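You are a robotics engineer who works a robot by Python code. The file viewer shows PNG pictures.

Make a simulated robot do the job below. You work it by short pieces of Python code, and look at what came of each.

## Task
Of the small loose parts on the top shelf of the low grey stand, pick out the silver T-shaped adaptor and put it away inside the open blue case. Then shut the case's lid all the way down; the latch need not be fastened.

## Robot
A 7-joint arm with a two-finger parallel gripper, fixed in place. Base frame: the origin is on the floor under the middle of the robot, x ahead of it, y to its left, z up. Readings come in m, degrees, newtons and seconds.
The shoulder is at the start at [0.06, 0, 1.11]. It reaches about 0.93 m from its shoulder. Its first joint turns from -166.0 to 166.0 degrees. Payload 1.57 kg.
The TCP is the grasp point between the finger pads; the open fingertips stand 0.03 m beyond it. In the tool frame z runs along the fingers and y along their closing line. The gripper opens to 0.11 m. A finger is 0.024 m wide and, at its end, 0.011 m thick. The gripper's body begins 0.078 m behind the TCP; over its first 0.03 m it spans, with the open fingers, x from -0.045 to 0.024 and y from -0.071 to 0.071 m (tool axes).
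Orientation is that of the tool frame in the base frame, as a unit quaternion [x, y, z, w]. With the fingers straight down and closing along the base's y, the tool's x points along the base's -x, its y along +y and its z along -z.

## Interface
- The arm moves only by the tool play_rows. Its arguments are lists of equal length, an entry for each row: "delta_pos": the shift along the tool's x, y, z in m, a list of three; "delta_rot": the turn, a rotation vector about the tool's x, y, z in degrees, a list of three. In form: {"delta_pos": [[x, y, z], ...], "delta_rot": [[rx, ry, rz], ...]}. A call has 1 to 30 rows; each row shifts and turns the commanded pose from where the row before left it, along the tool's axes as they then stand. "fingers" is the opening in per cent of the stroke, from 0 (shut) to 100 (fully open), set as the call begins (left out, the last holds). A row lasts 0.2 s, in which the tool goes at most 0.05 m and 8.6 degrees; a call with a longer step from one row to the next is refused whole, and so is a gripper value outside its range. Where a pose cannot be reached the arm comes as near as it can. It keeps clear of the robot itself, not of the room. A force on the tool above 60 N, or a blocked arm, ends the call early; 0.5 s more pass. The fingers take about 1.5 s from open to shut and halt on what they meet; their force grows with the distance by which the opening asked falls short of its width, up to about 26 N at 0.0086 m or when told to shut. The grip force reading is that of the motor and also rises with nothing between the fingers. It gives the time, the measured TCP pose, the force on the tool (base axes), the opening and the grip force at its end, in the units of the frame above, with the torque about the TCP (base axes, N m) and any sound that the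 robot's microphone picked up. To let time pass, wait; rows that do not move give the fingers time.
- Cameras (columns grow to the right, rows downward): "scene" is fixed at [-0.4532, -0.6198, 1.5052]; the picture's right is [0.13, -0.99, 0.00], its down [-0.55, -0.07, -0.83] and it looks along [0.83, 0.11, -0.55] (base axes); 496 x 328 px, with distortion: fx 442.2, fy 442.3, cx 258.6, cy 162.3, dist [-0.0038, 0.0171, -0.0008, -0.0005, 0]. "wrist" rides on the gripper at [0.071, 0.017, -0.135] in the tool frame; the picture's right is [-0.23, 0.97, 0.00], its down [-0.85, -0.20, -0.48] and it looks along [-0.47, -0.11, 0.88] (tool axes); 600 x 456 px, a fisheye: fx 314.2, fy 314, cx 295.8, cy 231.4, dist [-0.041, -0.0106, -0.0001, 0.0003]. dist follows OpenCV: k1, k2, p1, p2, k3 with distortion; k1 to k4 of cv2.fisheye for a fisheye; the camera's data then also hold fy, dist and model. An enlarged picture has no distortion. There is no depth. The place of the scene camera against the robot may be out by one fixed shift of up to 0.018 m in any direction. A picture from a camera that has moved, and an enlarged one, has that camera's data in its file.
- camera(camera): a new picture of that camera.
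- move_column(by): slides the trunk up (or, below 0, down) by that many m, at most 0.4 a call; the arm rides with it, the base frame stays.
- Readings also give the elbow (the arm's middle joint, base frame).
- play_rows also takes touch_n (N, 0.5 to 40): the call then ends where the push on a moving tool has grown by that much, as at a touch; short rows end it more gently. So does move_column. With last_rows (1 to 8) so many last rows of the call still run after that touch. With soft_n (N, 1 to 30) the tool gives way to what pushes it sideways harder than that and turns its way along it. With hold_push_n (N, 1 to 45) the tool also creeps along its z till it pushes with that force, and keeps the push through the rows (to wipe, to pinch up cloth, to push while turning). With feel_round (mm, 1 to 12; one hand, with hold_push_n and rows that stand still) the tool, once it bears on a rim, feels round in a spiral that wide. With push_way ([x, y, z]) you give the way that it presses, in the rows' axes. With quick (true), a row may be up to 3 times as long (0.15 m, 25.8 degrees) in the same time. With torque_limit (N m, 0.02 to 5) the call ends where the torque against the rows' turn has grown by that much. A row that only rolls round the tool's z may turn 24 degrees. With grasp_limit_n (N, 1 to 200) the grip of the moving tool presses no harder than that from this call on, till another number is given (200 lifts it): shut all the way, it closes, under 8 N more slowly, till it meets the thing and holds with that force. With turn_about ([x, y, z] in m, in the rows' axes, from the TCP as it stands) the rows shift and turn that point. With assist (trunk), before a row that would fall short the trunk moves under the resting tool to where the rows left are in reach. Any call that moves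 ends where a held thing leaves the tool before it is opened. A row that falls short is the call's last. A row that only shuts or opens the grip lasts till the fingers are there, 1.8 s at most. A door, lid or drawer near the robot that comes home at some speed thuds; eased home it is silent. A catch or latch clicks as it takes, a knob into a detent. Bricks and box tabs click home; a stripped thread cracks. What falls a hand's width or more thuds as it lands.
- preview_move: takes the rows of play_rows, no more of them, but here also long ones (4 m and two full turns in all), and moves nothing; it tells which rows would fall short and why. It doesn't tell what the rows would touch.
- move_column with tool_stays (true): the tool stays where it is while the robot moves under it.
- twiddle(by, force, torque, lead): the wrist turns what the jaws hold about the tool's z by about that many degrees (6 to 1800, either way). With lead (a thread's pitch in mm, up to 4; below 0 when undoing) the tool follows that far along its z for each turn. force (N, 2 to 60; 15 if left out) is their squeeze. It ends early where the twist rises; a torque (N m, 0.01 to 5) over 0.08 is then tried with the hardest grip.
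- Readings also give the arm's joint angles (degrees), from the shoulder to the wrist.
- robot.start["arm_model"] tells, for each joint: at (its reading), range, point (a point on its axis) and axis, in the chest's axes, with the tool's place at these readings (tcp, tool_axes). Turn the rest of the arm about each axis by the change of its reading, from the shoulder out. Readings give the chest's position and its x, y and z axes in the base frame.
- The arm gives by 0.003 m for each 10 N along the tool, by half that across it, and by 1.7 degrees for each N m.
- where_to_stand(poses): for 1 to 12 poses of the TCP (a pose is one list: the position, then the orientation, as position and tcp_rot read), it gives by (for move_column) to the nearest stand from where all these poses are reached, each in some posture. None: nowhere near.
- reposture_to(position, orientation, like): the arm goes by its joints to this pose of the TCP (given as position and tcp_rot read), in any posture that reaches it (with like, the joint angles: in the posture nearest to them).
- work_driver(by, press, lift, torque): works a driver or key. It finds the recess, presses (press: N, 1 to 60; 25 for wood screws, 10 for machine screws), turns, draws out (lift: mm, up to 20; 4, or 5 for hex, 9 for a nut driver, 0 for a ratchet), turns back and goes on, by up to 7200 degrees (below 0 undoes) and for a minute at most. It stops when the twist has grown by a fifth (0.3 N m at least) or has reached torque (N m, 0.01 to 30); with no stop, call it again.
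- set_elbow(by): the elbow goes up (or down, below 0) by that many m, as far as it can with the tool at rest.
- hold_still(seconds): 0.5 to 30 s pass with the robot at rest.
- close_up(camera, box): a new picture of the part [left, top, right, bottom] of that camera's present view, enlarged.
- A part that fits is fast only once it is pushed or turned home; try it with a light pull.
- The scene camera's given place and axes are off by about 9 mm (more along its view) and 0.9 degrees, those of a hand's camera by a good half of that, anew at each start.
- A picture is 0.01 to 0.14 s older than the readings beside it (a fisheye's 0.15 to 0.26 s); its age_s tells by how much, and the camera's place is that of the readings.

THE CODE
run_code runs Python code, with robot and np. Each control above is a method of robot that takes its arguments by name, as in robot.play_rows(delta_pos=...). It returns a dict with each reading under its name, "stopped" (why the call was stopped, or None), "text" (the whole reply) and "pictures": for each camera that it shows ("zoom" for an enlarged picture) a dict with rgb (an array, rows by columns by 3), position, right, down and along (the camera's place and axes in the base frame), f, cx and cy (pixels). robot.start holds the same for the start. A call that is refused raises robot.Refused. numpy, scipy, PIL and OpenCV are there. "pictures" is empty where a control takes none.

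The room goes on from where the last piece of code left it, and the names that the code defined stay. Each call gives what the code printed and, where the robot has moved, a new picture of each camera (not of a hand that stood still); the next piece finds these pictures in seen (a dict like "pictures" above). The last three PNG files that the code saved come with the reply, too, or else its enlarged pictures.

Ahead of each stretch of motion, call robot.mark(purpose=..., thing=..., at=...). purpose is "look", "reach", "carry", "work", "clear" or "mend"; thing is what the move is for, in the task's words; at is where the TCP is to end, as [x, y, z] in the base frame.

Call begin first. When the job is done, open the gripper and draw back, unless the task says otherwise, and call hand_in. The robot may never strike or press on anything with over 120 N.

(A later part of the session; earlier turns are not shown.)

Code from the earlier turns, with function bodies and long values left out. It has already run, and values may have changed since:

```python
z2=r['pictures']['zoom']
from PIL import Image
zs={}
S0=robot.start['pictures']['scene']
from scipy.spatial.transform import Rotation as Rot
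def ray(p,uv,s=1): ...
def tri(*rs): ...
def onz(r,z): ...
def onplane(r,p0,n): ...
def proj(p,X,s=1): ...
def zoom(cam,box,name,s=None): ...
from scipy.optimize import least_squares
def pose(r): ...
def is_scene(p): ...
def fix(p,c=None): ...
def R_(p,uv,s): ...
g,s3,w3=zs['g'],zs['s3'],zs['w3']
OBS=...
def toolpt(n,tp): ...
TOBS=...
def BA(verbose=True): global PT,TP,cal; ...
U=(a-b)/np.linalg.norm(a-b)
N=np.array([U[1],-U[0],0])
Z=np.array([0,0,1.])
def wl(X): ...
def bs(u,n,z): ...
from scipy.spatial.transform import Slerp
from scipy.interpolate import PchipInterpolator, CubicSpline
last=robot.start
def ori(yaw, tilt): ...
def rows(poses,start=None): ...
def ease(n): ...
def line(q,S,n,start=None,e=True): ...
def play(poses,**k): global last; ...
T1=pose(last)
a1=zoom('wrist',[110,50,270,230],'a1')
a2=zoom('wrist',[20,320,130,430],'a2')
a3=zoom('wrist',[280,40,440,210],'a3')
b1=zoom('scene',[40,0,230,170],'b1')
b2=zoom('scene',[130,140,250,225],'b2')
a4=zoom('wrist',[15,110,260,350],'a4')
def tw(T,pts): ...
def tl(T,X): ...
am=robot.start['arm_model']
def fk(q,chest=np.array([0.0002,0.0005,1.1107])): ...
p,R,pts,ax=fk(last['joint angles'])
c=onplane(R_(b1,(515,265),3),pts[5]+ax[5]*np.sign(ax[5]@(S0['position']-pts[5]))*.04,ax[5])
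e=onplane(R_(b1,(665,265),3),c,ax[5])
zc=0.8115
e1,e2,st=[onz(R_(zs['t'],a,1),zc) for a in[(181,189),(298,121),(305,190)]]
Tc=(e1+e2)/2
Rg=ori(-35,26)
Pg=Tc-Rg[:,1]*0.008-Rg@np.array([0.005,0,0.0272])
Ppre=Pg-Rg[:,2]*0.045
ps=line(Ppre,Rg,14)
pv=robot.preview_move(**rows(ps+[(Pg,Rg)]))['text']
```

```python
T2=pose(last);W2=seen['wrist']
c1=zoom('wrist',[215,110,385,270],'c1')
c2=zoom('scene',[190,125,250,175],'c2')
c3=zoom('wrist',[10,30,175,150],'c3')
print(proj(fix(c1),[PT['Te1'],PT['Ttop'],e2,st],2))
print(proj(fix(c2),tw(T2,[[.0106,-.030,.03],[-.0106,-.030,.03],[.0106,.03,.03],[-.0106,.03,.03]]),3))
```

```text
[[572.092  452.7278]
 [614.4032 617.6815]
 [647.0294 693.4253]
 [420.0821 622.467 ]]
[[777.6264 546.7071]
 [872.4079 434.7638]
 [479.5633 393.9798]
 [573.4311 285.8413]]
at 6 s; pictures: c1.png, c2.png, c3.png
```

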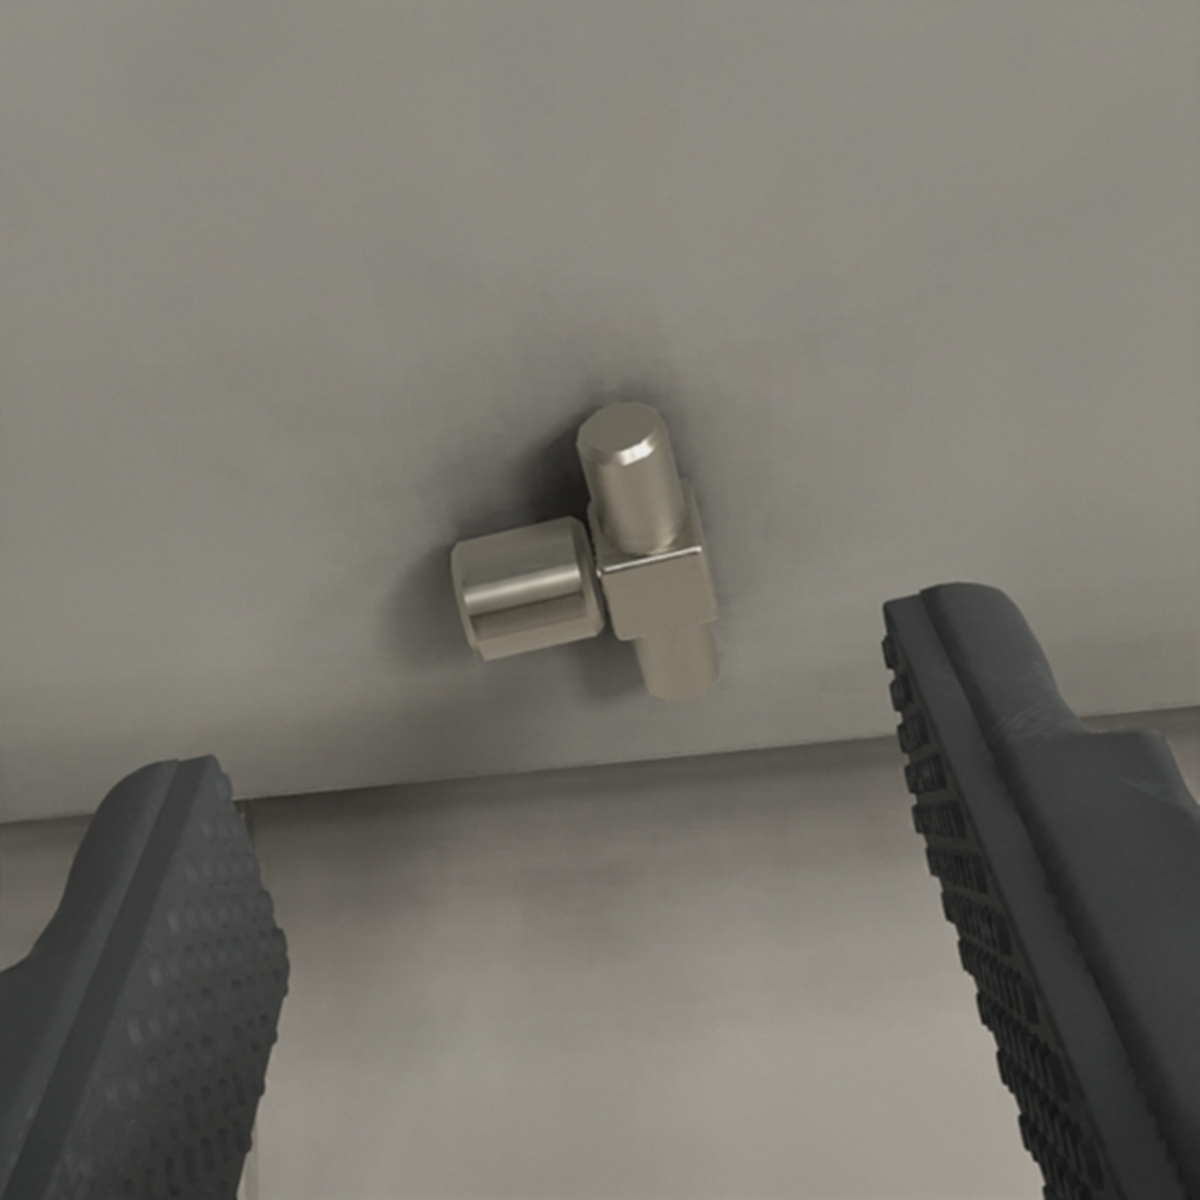

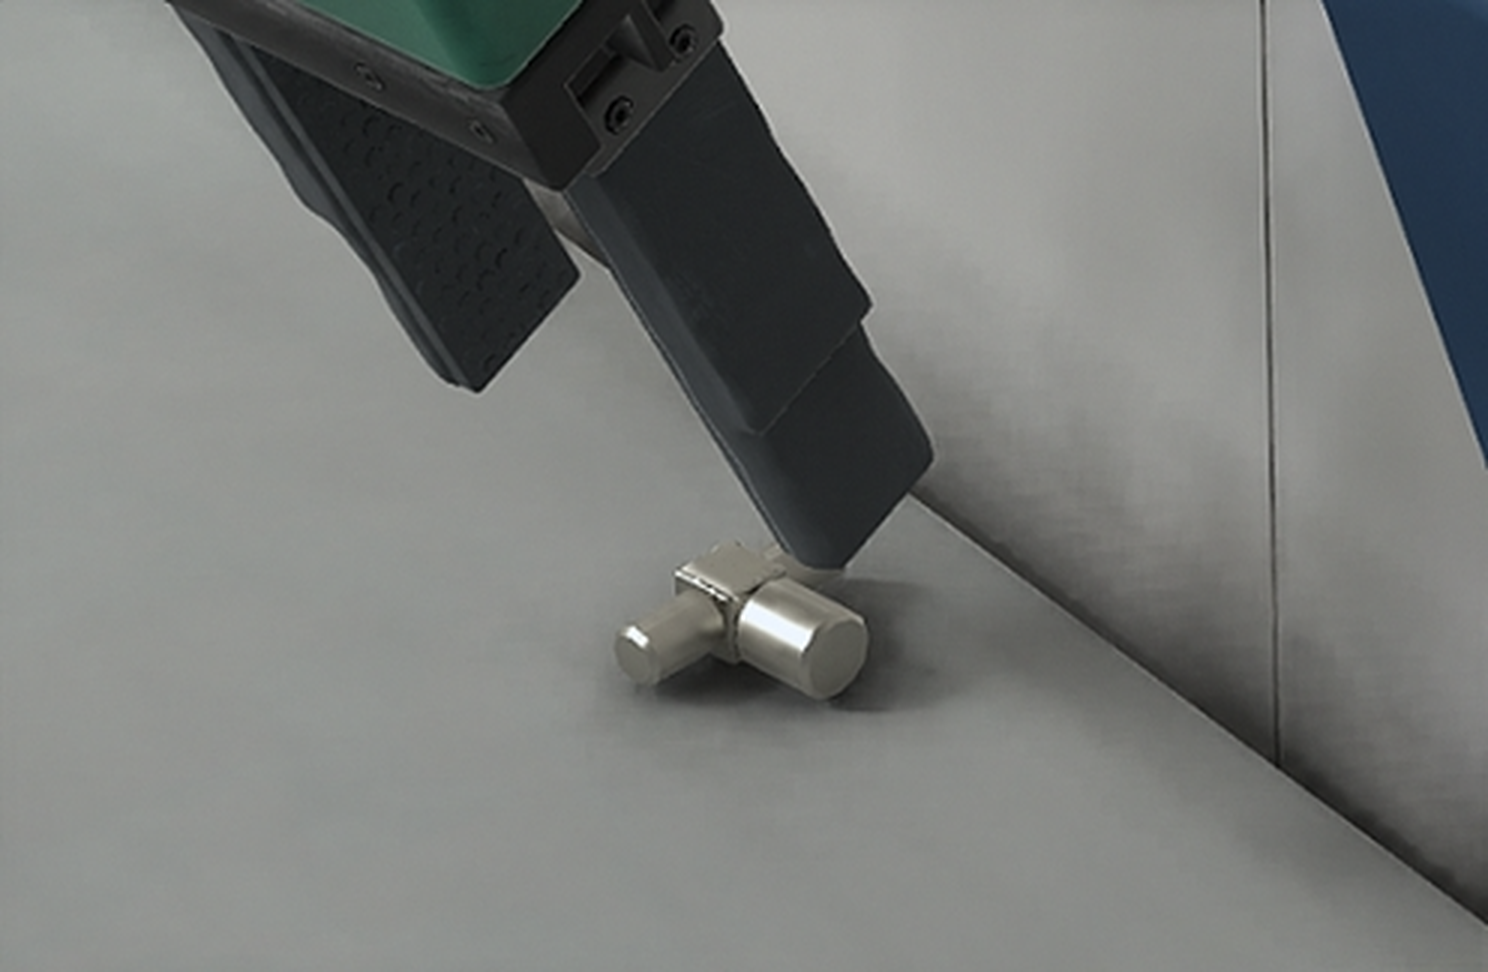

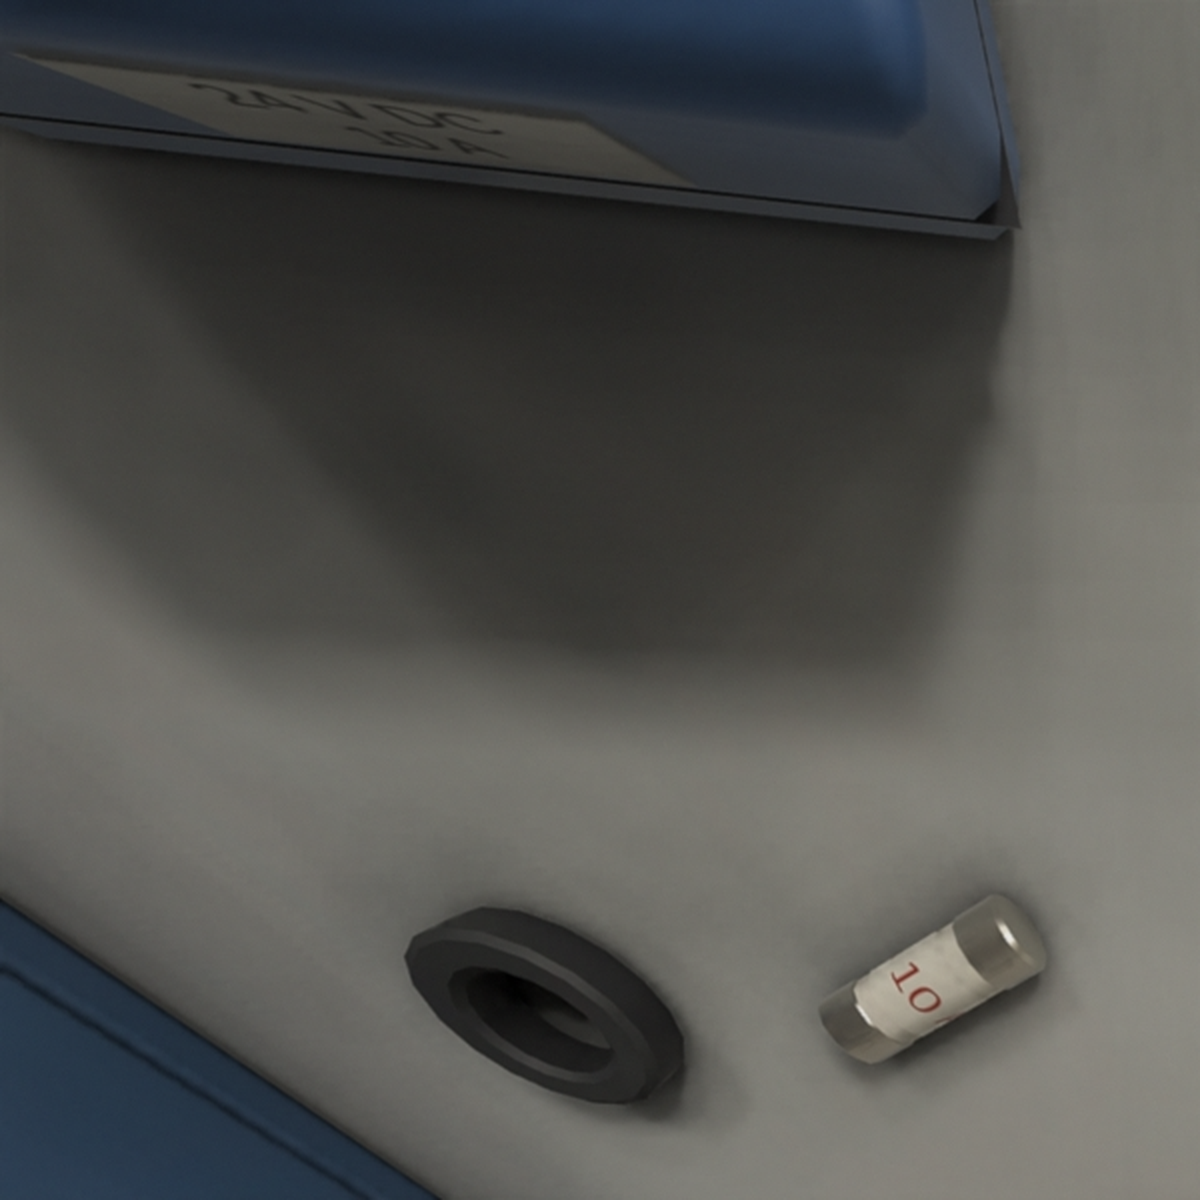

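```python
_tp=toolpt
def toolpt(n,tp):
    if n.endswith('2'):
        v=list(_tp(n[:2],tp)); v[1]=np.sign(v[1])*0.0305; return v
    return _tp(n,tp)
OBS['Te1'].append((c1,(620,428),2));OBS['Ttop'].append((c1,(661,596),2));OBS['ring'].append((c3,(532,1019),2))
TOBS+=[('pp2',T2,c2,(478,392),3),('pm2',T2,c2,(581,274),3),('pp2',T2,c1,(884,603),2),('mp2',T2,c1,(214,755),2),('mm2',T2,c1,(285,945),2),('pp2',T1,b1,(882,827),3),('c',T2,c2,(369,76),3),('d',T2,c2,(482,131),3)]
BA(False)
for n in ['Te1','Ttop','ring','FLbot','FLtop']: print(n,wl(PT[n]),tri(*[R_(*o) for o in OBS[n]])[1])
for n in ['Te1','Ttop']:
    X,e=tri(R_(*OBS[n][0]),R_(*OBS[n][2]));print(n,X,wl(X),e,tl(T2,X))
print(proj(fix(c1),tw(T2,[toolpt(k,TP) for k in('pp2','mp2','mm2')]),2))
print(proj(fix(c2),tw(T2,[toolpt(k,TP) for k in('pp2','pm2')]),3))
zz=PT['Ttop'][2]
for uv in [(601,573),(703,549),(717,619),(619,640)]: print(onz(R_(c1,uv,2),zz))
for uv in [(453,545),(485,660),(572,517),(600,634)]: print(onz(R_(c1,uv,2),zz-.006))
```

```text
cost 18.21264852375927 cal [ 0.0208  0.0042  0.0044 -0.0132  0.0062  0.0057 -0.001  -0.0022 -0.0093
  0.0077 -0.0017  0.0095] tp [ 0.0226 -0.0873  0.0249  0.0454  0.0109  0.0293]
Te1 [0.1168 0.6741 0.8067] [0.0004, 0.0012, 0.0008]
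Ttop [0.1205 0.6934 0.8124] [0.0004, 0.001, 0.0006]
ring [-0.0662  0.59    0.8128] [0.0011, 0.0015, 0.0013]
FLbot [-0.1477  0.4454  0.8043] [0.0004, 0.001, 0.0006]
FLtop [-0.1482  0.4459  0.865 ] [0.0002, 0.0003, 0.0004]
Te1 [ 0.5588 -0.3945  0.8066] [0.117  0.6739 0.8066] [0.0001, 0.0001] [0.0216 0.0104 0.0702]
Ttop [ 0.5749 -0.4055  0.8126] [0.1207 0.6931 0.8126] [0.0001, 0.0001] [0.0014 0.0105 0.0733]
[[880.0027 615.5707]
 [225.3601 765.6305]
 [296.0206 964.3173]]
[[478.2138 387.3802]
 [573.9591 276.2326]]
[ 0.5672 -0.4071  0.8124]
[ 0.5736 -0.3977  0.8124]
[ 0.5828 -0.4042  0.8124]
[ 0.5761 -0.4134  0.8124]
[ 0.5556 -0.4178  0.8064]
[ 0.5706 -0.4295  0.8064]
[ 0.5633 -0.4067  0.8064]
[ 0.5785 -0.418   0.8064]
at 6 s; pictures: none, as the robot has not moved
```

```python
Tc=np.array([0.5749,-0.4055,0.8068])
Rg=ori(-35.3,26)
Pg=Tc-Rg[:,1]*0.008-Rg@np.array([0.0045,0,0.0278])
print(Pg,tw((Pg,Rg),[[.011,0,.03]]))
robot.mark(purpose='reach',thing='silver T-shaped adaptor',at=Pg.tolist())
play(line(Pg,Rg,10),touch_n=2.5,fingers=44)
```

```text
[ 0.5636 -0.4073  0.8338] [[ 0.5663 -0.4092  0.802 ]]
clock: 9.1
position: [0.5639, -0.4086, 0.8315]
tcp_rot: [0.299, 0.927, -0.067, 0.215]
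wrist_force: [-0.1, 1.1, 0.1]
moment: [0.01, 0.01, 0.03]
width: 0.0487
grip_force: 0.0
joint angles: [40.2, 41.2, 13.9, 79.9, -2.4, 19.1, -3.2]
elbow: [0.2517, -0.1632, 1.2851]
joints allow a turn about the tool's z of: [170.0, -160.0]
trunk travel left (down, up): [-0.517, 0.073]
chest position: [0.0004, 0.0004, 1.1107]
chest axes: [[1.0, 0.0, -0.0001], [0.0, 1.0, 0.0001], [0.0001, -0.0001, 1.0]]
wall [0.1106 0.6875 0.8315]
at 9 s; pictures: scene, wrist
```

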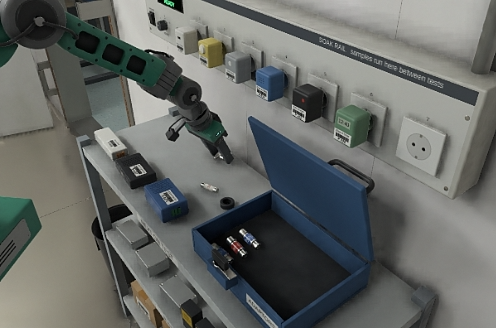

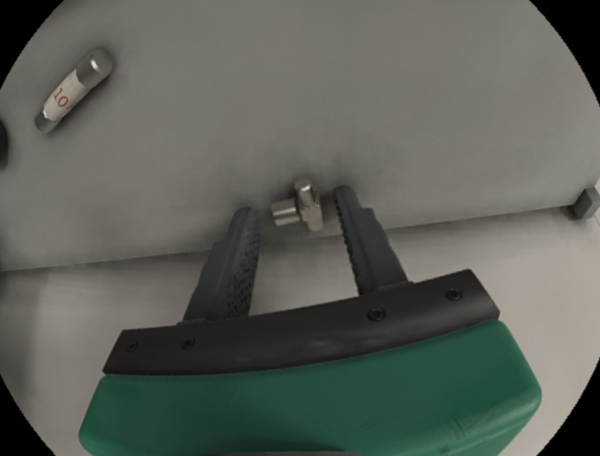

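```python
T3=pose(last)
d1=zoom('wrist',[215,130,385,290],'d1')
d2=zoom('scene',[190,130,250,180],'d2')
print(proj(fix(d1),[PT['Te1'],PT['Ttop']],2))
print(proj(fix(d2),tw(T3,[[.0109,.0245,.0293],[-.0109,.0245,.0293]]),3))
```

```text
[[634.742  449.7037]
 [689.817  648.0625]]
[[640.9123 509.6977]
 [735.0043 401.6058]]
at 9 s; pictures: d1.png, d2.png
```

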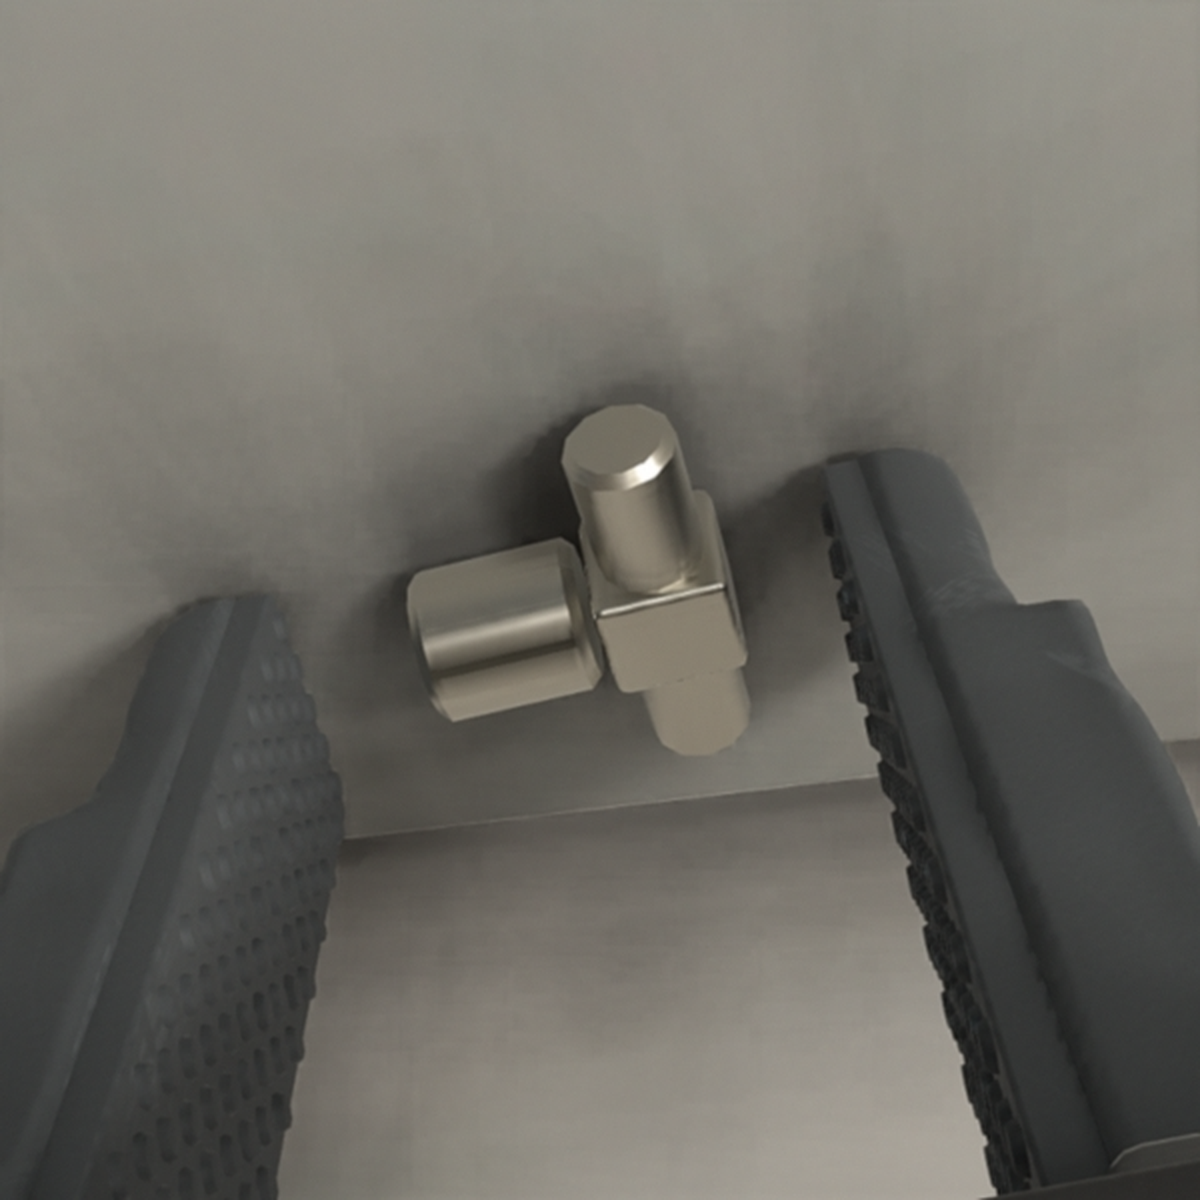

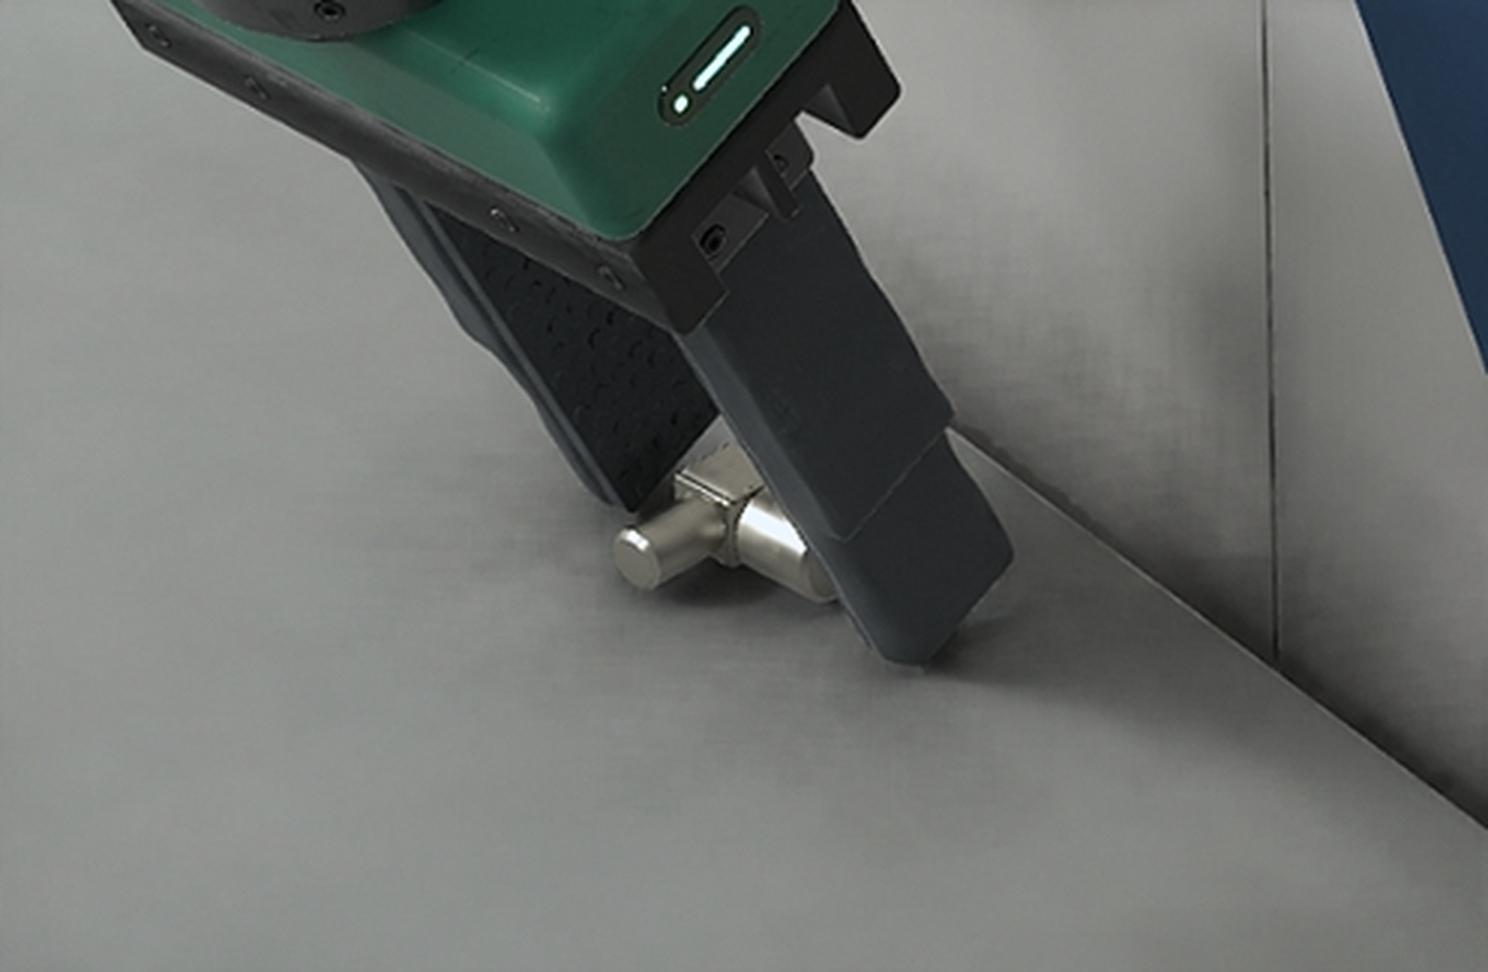

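```python
X,e=tri(R_(d1,(672,640),2),R_(zs['t'],(239,133),1));print(tl(T3,X-Z*.006),e)
last=robot.play_rows(delta_pos=[[0,0,0]],delta_rot=[[0,0,0]],fingers=0,grasp_limit_n=15);print(last['text'])
```

```text
[0.0056 0.0075 0.0242] [0.0006, 0.0006]
clock: 10.7
position: [0.564, -0.4087, 0.8319]
tcp_rot: [0.299, 0.927, -0.067, 0.215]
wrist_force: [-0.6, 0.0, 0.2]
mean force: [-0.15, 0.06, 0.16]
moment: [-0.01, -0.01, 0.0]
width: 0.0264
grip_force: 15.1
joint angles: [40.2, 41.2, 13.9, 79.9, -2.4, 19.1, -3.2]
elbow: [0.2517, -0.1632, 1.2851]
joints allow a turn about the tool's z of: [170.0, -160.0]
trunk travel left (down, up): [-0.517, 0.073]
chest position: [0.0003, 0.0006, 1.1107]
chest axes: [[1.0, 0.0, 0.0], [0.0, 1.0, 0.0], [0.0, 0.0, 1.0]]
at 11 s; pictures: scene, wrist
```

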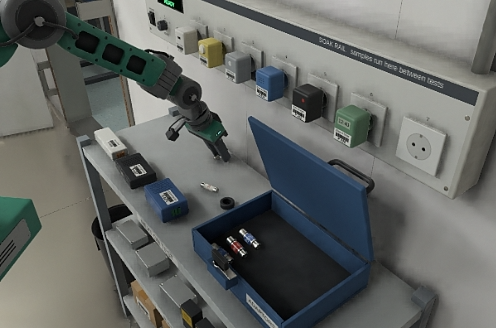

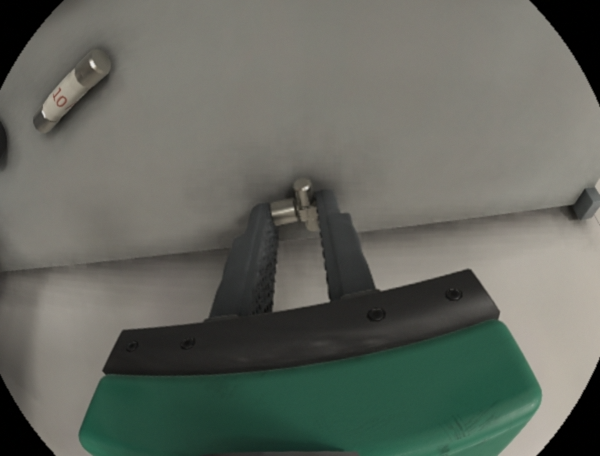

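```python
zr=PT['FLtop'][2]
C={n:onz(R_(z2,a,3),zr) for n,a in dict(FL=(303,552),FR=(692,965),BL=(645,381),BR=(1067,702)).items()}
for n in C: print(n,wl(C[n]))
print('floorBL',wl(onplane(R_(z2,(643,464),3),C['BL']-N*.007,N)),'floorBR',wl(onplane(R_(a4,(657,540),2),C['BR']-N*.007,N)))
print('knob',[ (wl(x[0]),x[1]) for x in [tri(R_(zs['l'],(133,123),1),R_(a1,(215,467),2)),tri(R_(zs['l'],(187,183),1),R_(a4,(540,200),2))]])
for n in ['lidTR','g1','g2','g3','blue']:print(n,wl(PT[n]))
def boxpts(x,y,z,k=5): return np.array([[a,b,c] for a in np.linspace(*x,k) for b in np.linspace(*y,k) for c in np.linspace(*z,k)])
def cyl(r,z0,z1): return np.array([[r*np.cos(a),r*np.sin(a),z] for a in np.linspace(0,6.28,17) for z in np.linspace(z0,z1,9)])
HAND=dict(fing=boxpts((-.012,.012),(-.028,.028),(-.078,.03),7),body=boxpts((-.045,.024),(-.06,.06),(-.125,-.078)),aux=boxpts((-.06,-.03),(-.025,.025),(-.14,-.08)),cam=boxpts((.055,.092),(0,.036),(-.165,-.122)),neck=cyl(.036,-.28,-.125),j6=boxpts((-.036,.036),(-.05,.05),(-.279,-.207)))
def dbox(P,lo,hi):
    d=np.maximum(np.array(lo)-P,P-np.array(hi)); return np.linalg.norm(np.maximum(d,0),axis=1)+np.minimum(d.max(1),0)
HN,HZ=0.665,0.869
def clear(T,ang=72,hand=None):
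    out={}
    for k,pts in (hand or HAND).items():
        W=tw(T,pts)@np.c_[U,N,Z]
        a=np.radians(ang); r=-(W[:,1]-HN)*np.cos(a)+(W[:,2]-HZ)*np.sin(a); h=(W[:,1]-HN)*np.sin(a)+(W[:,2]-HZ)*np.cos(a)
        L=np.c_[W[:,0],r,h]
        E=dict(lid=dbox(L,[-.444,0,-.004],[-.146,.22,.005]),handle=dbox(L,HB[0],HB[1]),plugs=dbox(W,[-.396,.614,1.118],[.175,.68,1.18]),rail=dbox(W,[-.545,.665,1.085],[.4,.75,1.265]),
          left=dbox(W,[-.155,.445,.8],[-.147,.665,.866]),right=dbox(W,[-.444,.445,.8],[-.436,.665,.866]),front=dbox(W,[-.444,.445,.8],[-.147,.453,.866]),latch=dbox(W,[-.32,.415,.85],[-.25,.446,.905]),boxes=dbox(W,[-.045,.42,.8],[.35,.52,.85]))
        for e,v in E.items(): out[k+'-'+e]=v.min()
    return out
HB=[[-.40,.16,0],[-.23,.21,.05]]
def report(ps,angs=None,th=.04,hand=None):
    cs=[clear(T,72 if angs is None else angs[i],hand) for i,T in enumerate(ps)]
    for k in cs[0]:
        v=[c[k] for c in cs]
        if min(v)<th: print(k,round(min(v),3),int(np.argmin(v)))
def spline(keys,n,start=None):
    ks=[start or pose(last)]+keys
    P=np.array([k[0] for k in ks]); s=np.r_[0,np.cumsum(np.linalg.norm(np.diff(P,axis=0),axis=1))]; s/=s[-1]
    M=np.c_[U,N,Z]
    f=PchipInterpolator(s,P@M); sl=Slerp(s,Rot.from_matrix([k[1] for k in ks]))
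    return [(M@f(min(t,1)),sl(min(t,1)).as_matrix()) for t in ease(n)]
Rp=ori(-50,26)
keys=[(bs(.10,.655,.875),Rg),(bs(.02,.565,.935),ori(-38,26)),(bs(-.15,.535,.945),ori(-44,26)),(bs(-.28,.55,.935),ori(-49,26)),(bs(-.325,.587,.872),Rp)]
ps=spline(keys,24);report(ps+[(bs(-.325,.59,.845),Rp)])
print(max(np.linalg.norm(d) for d in rows(ps)['delta_pos']))
print(robot.preview_move(**rows(ps+[(bs(-.325,.59,.84),Rp)]))['text'])
```

```text
FL [-0.1484  0.4457  0.865 ]
FR [-0.4413  0.4438  0.865 ]
BL [-0.147   0.6631  0.865 ]
BR [-0.4424  0.6627  0.865 ]
floorBL [-0.1549  0.6561  0.8147] floorBR [-0.4394  0.6557  0.8143]
knob [(array([-0.2585,  0.4268,  0.9039]), [0.0001, 0.0001]), (array([-0.3021,  0.4269,  0.9022]), [0.0006, 0.0006])]
lidTR [-0.444   0.5932  1.0765]
g1 [-0.3924  0.6161  1.1425]
g2 [-0.3923  0.6168  1.1225]
g3 [-0.3569  0.6164  1.1424]
blue [-0.215   0.5447  0.8292]
body-lid 0.031 23
aux-lid 0.019 23
aux-handle 0.029 23
cam-latch 0.013 24
neck-plugs 0.023 0
j6-plugs 0.017 0
0.03557177991666893
every row is in reach
at 11 s; pictures: scene, wrist
```

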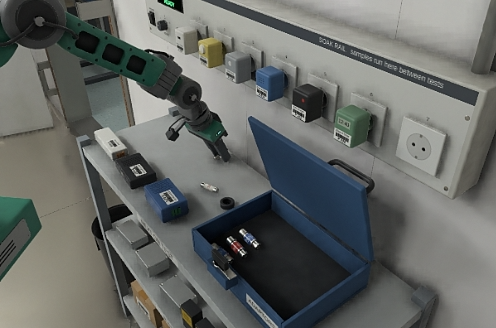

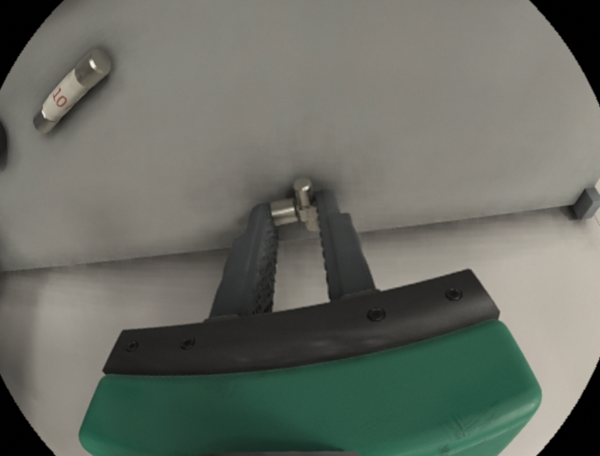

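```python
Rp=ori(-46,26)
keys=[(bs(.10,.655,.872),Rg),(bs(.02,.565,.935),ori(-38,26)),(bs(-.15,.535,.945),ori(-42,26)),(bs(-.30,.545,.93),ori(-45,26)),(bs(-.355,.573,.866),Rp)]
Pp=bs(-.355,.577,.842)
ps=spline(keys,24);report(ps+[(Pp,Rp)])
pv=robot.preview_move(**rows(ps+[(Pp,Rp)]))['text'];print(pv)
if 'every row' in pv:
    robot.mark(purpose='carry',thing='silver T-shaped adaptor',at=Pp.tolist())
    play(ps)
    zoom('scene',[170,120,390,328],'e1')
```

```text
aux-lid 0.036 23
cam-latch 0.006 24
neck-plugs 0.024 0
j6-plugs 0.017 0
every row is in reach
clock: 16.0
position: [0.1536, -0.6562, 0.8684]
tcp_rot: [0.377, 0.898, -0.09, 0.207]
wrist_force: [-0.1, 0.3, -0.2]
moment: [-0.01, 0.02, -0.02]
width: 0.0264
grip_force: 15.1
joint angles: [90.9, 45.4, 11.6, 69.5, -21.4, 32.4, -30.4]
elbow: [0.0555, -0.2623, 1.2735]
joints allow a turn about the tool's z of: [200.0, -140.0]
trunk travel left (down, up): [-0.517, 0.073]
chest position: [0.0003, 0.0005, 1.1108]
chest axes: [[1.0, 0.0, 0.0], [0.0, 1.0, 0.0001], [0.0, -0.0001, 1.0]]
wall [-0.3547  0.573   0.8684]
at 16 s; pictures: scene, wrist, e1.png
```

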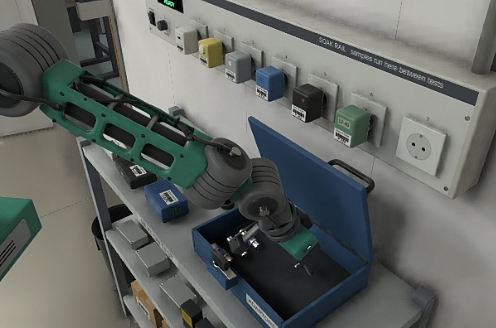

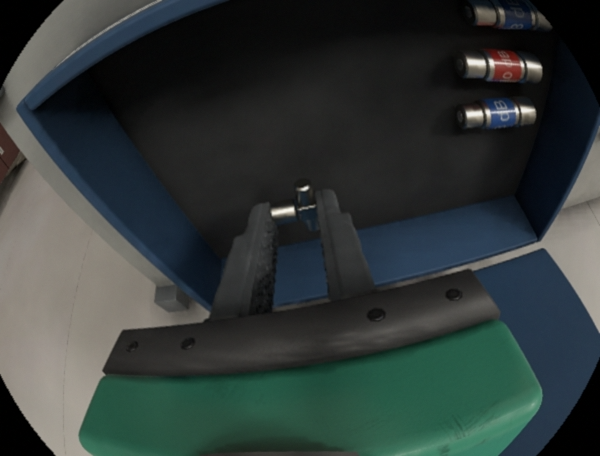

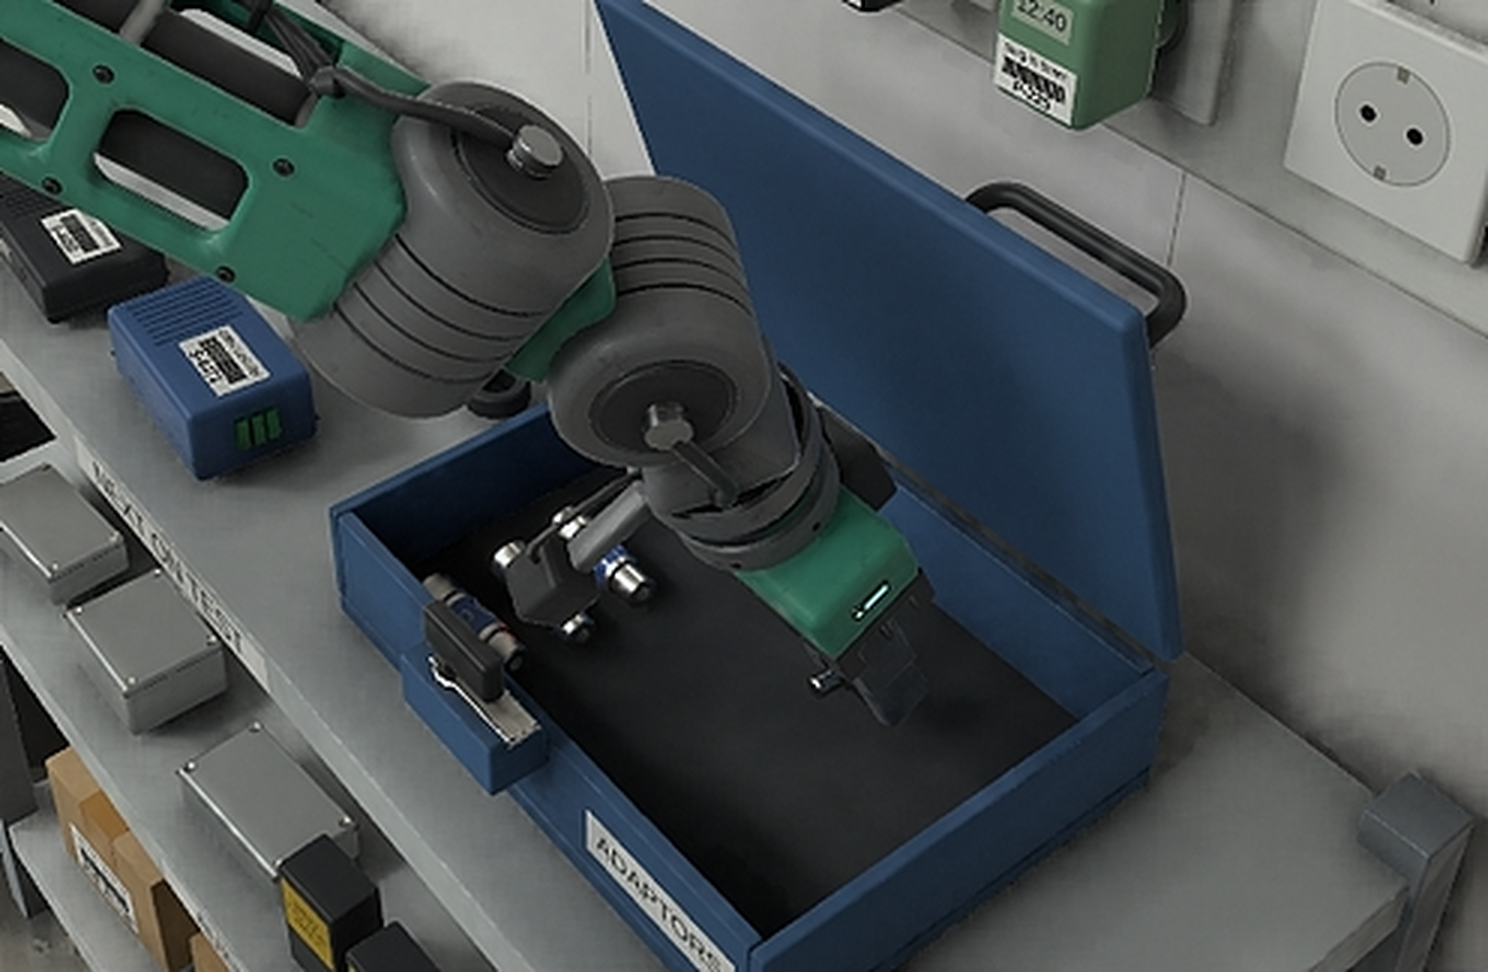

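```python
T4=pose(last);W4=seen['wrist']
print(wl(tri(R_(W4,(516,195),1),R_(z2,(643,464),3))[0]))
Pp=bs(-.355,.580,.8405)
robot.mark(purpose='carry',thing='silver T-shaped adaptor',at=Pp.tolist())
p0=T4[0]
play([(p0+(Pp-p0)*s,Rp) for s in [.15,.32,.48,.61,.70,.77,.83,.88,.92,.96,1]],touch_n=2)
```

```text
[-0.1525  0.6581  0.812 ]
clock: 18.4
position: [0.1551, -0.6612, 0.846]
tcp_rot: [0.382, 0.897, -0.087, 0.205]
wrist_force: [0.5, 0.4, 0.9]
moment: [-0.01, -0.01, 0.02]
width: 0.0264
grip_force: 15.2
joint angles: [90.3, 48.8, 11.8, 67.0, -20.8, 31.7, -30.0]
elbow: [0.0553, -0.2708, 1.2581]
joints allow a turn about the tool's z of: [200.0, -140.0]
trunk travel left (down, up): [-0.517, 0.073]
chest position: [0.0002, 0.0005, 1.1107]
chest axes: [[1.0, 0.0, 0.0001], [0.0, 1.0, 0.0], [-0.0001, 0.0, 1.0]]
stopped in row 10: the force on the tool changed by as much as was asked; the commanded pose now lies on the row's line, as far along as the tool got
wall [-0.3572  0.5776  0.846 ]
at 18 s; pictures: scene, wrist
```

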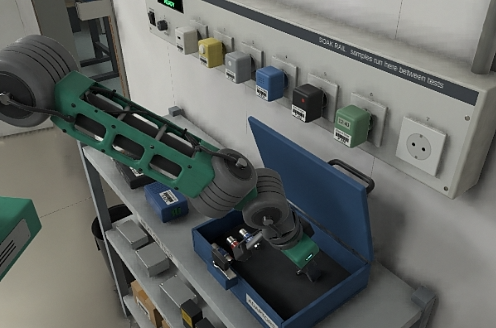

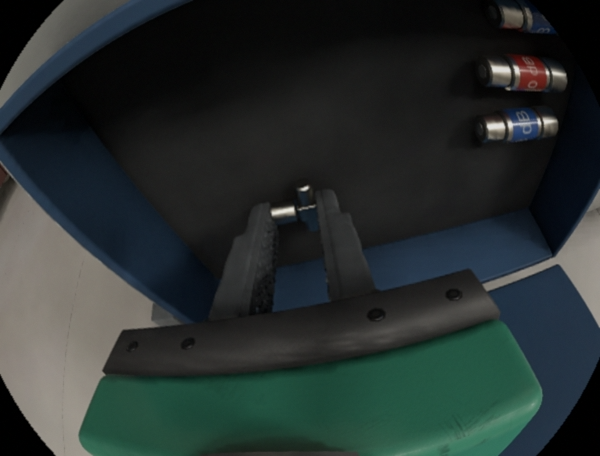

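```python
f1=zoom('wrist',[215,130,385,290],'f1')
f2=zoom('scene',[275,245,335,295],'f2')
Image.fromarray(np.hstack([W4['rgb'][160:260,250:350],seen['wrist']['rgb'][160:260,250:350]])).resize((1400,700),Image.LANCZOS).save('cmp.png')
```

```text
at 18 s; pictures: f1.png, f2.png, cmp.png
```

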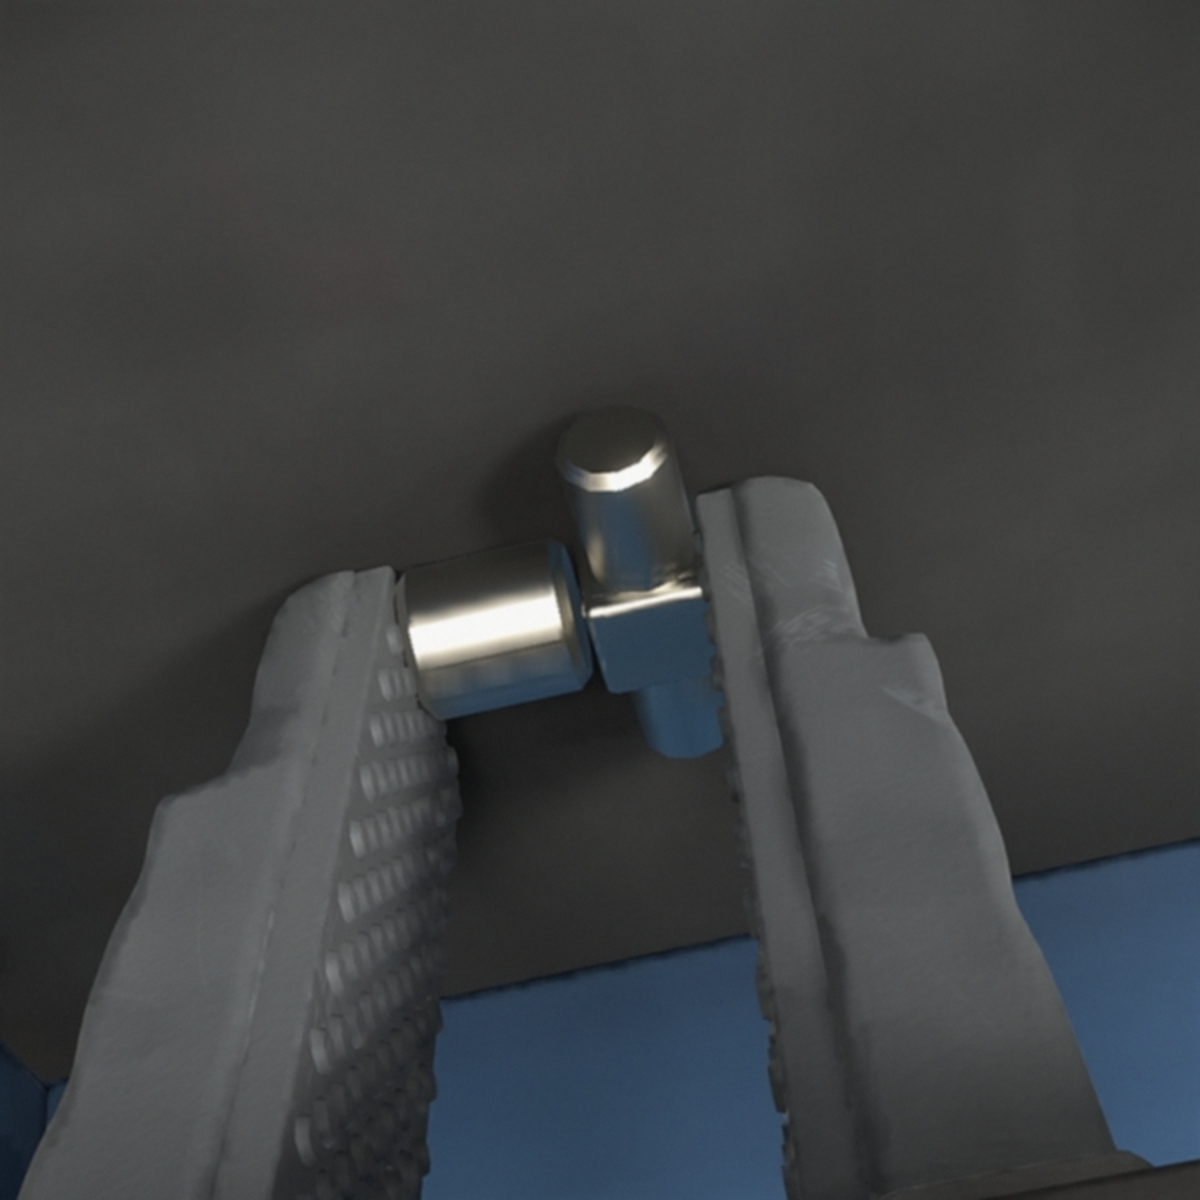

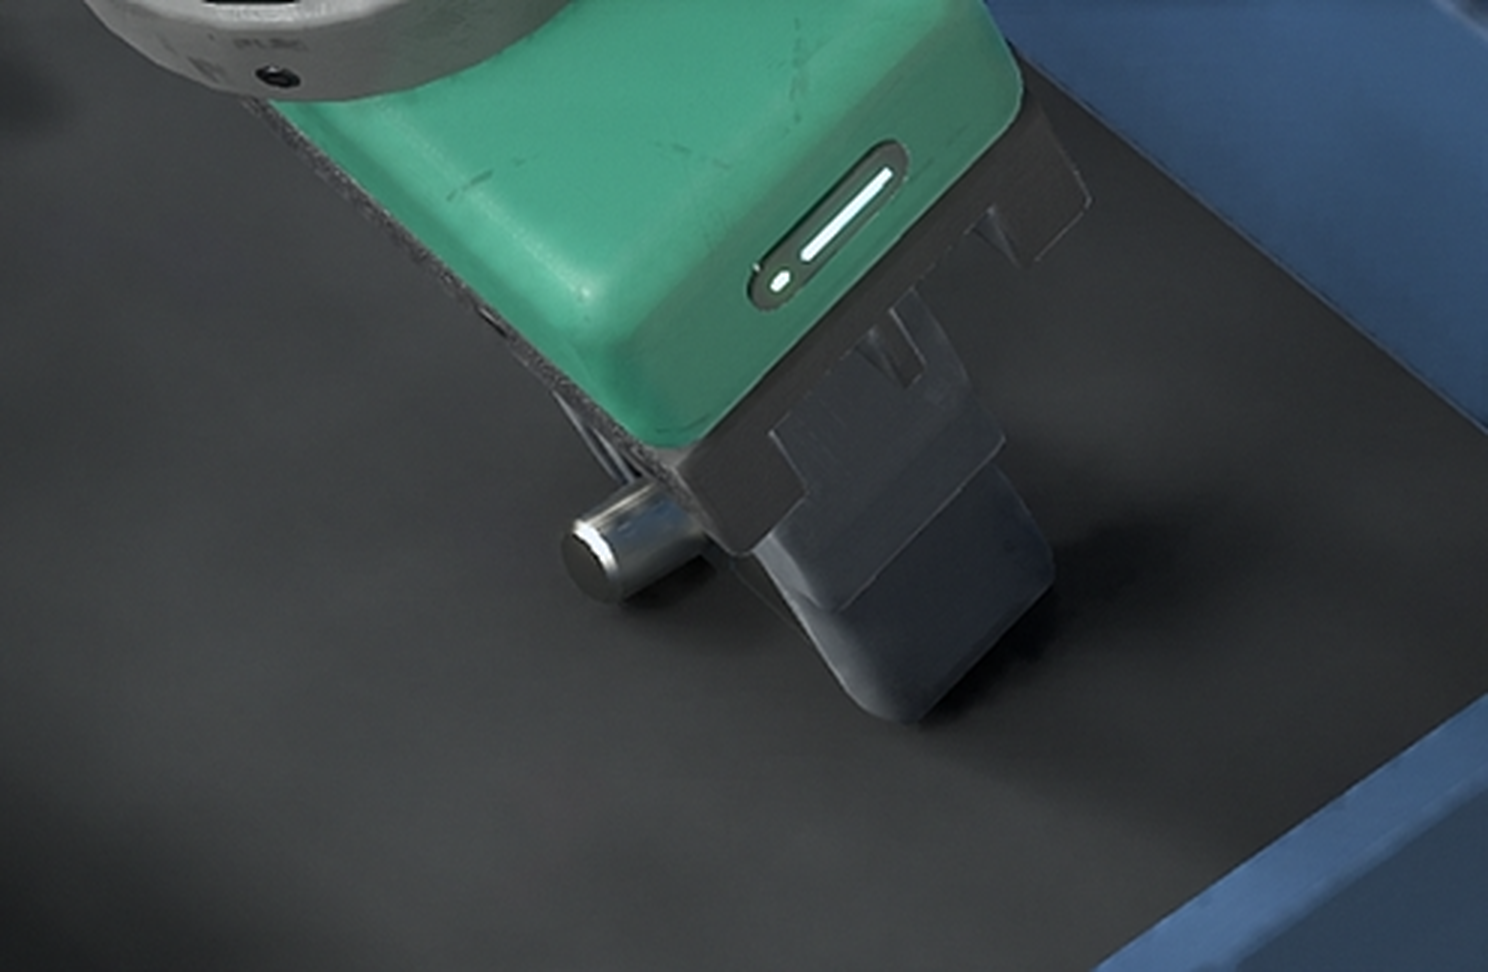

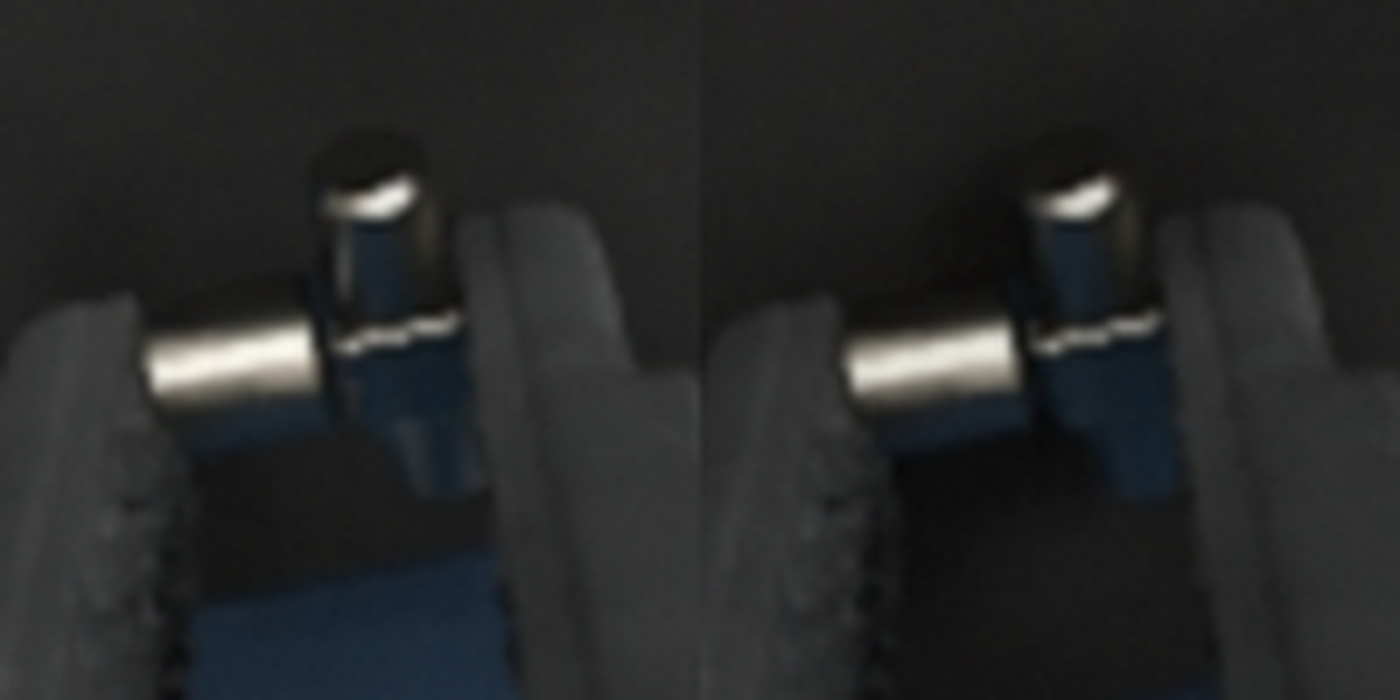

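```python
h1=zoom('scene',[345,240,395,290],'h1')
h2=zoom('scene',[232,105,275,140],'h2')
pr=bs(-.4435,0,0)
for n,(p,uv,s) in dict(botin=(z2,(1066,690),3),botout=(z2,(1082,680),3),topin=(zs['h'],(276,238),1),topout=(zs['h'],(297,219),1),BR=(z2,(1067,702),3)).items(): print(n,wl(onplane(R_(p,uv,s),pr,U)))
def hres(x):
    return np.r_[proj(fix(zs['h']),bs(-.295+x[0],x[1],x[2]))[0]-[160,95],proj(fix(zs['h']),bs(-.295-x[0],x[1],x[2]))[0]-[333,198]]
s=least_squares(hres,[.05,.65,1.05]);print(s.x,s.fun)
for a in [(1120,728),(1205,778),(870,598),(946,640),(665,490),(730,520)]: print(wl(onplane(R_(zs['rail'],a,3),PT['g1'],N)))
```

```text
botin [-0.4435  0.6583  0.8765]
botout [-0.4435  0.6693  0.8755]
topin [-0.4435  0.5938  1.075 ]
topout [-0.4435  0.6038  1.0783]
BR [-0.4435  0.661   0.867 ]
[0.052  0.7657 0.954 ] [ 0.2913 -0.4834 -0.2711  0.4497]
[-0.3591  0.6161  1.1435]
[-0.3911  0.6161  1.1422]
[-0.2536  0.6161  1.1421]
[-0.2878  0.6161  1.1418]
[-0.1504  0.6161  1.1413]
[-0.185   0.6161  1.1431]
at 18 s; pictures: h1.png, h2.png
```

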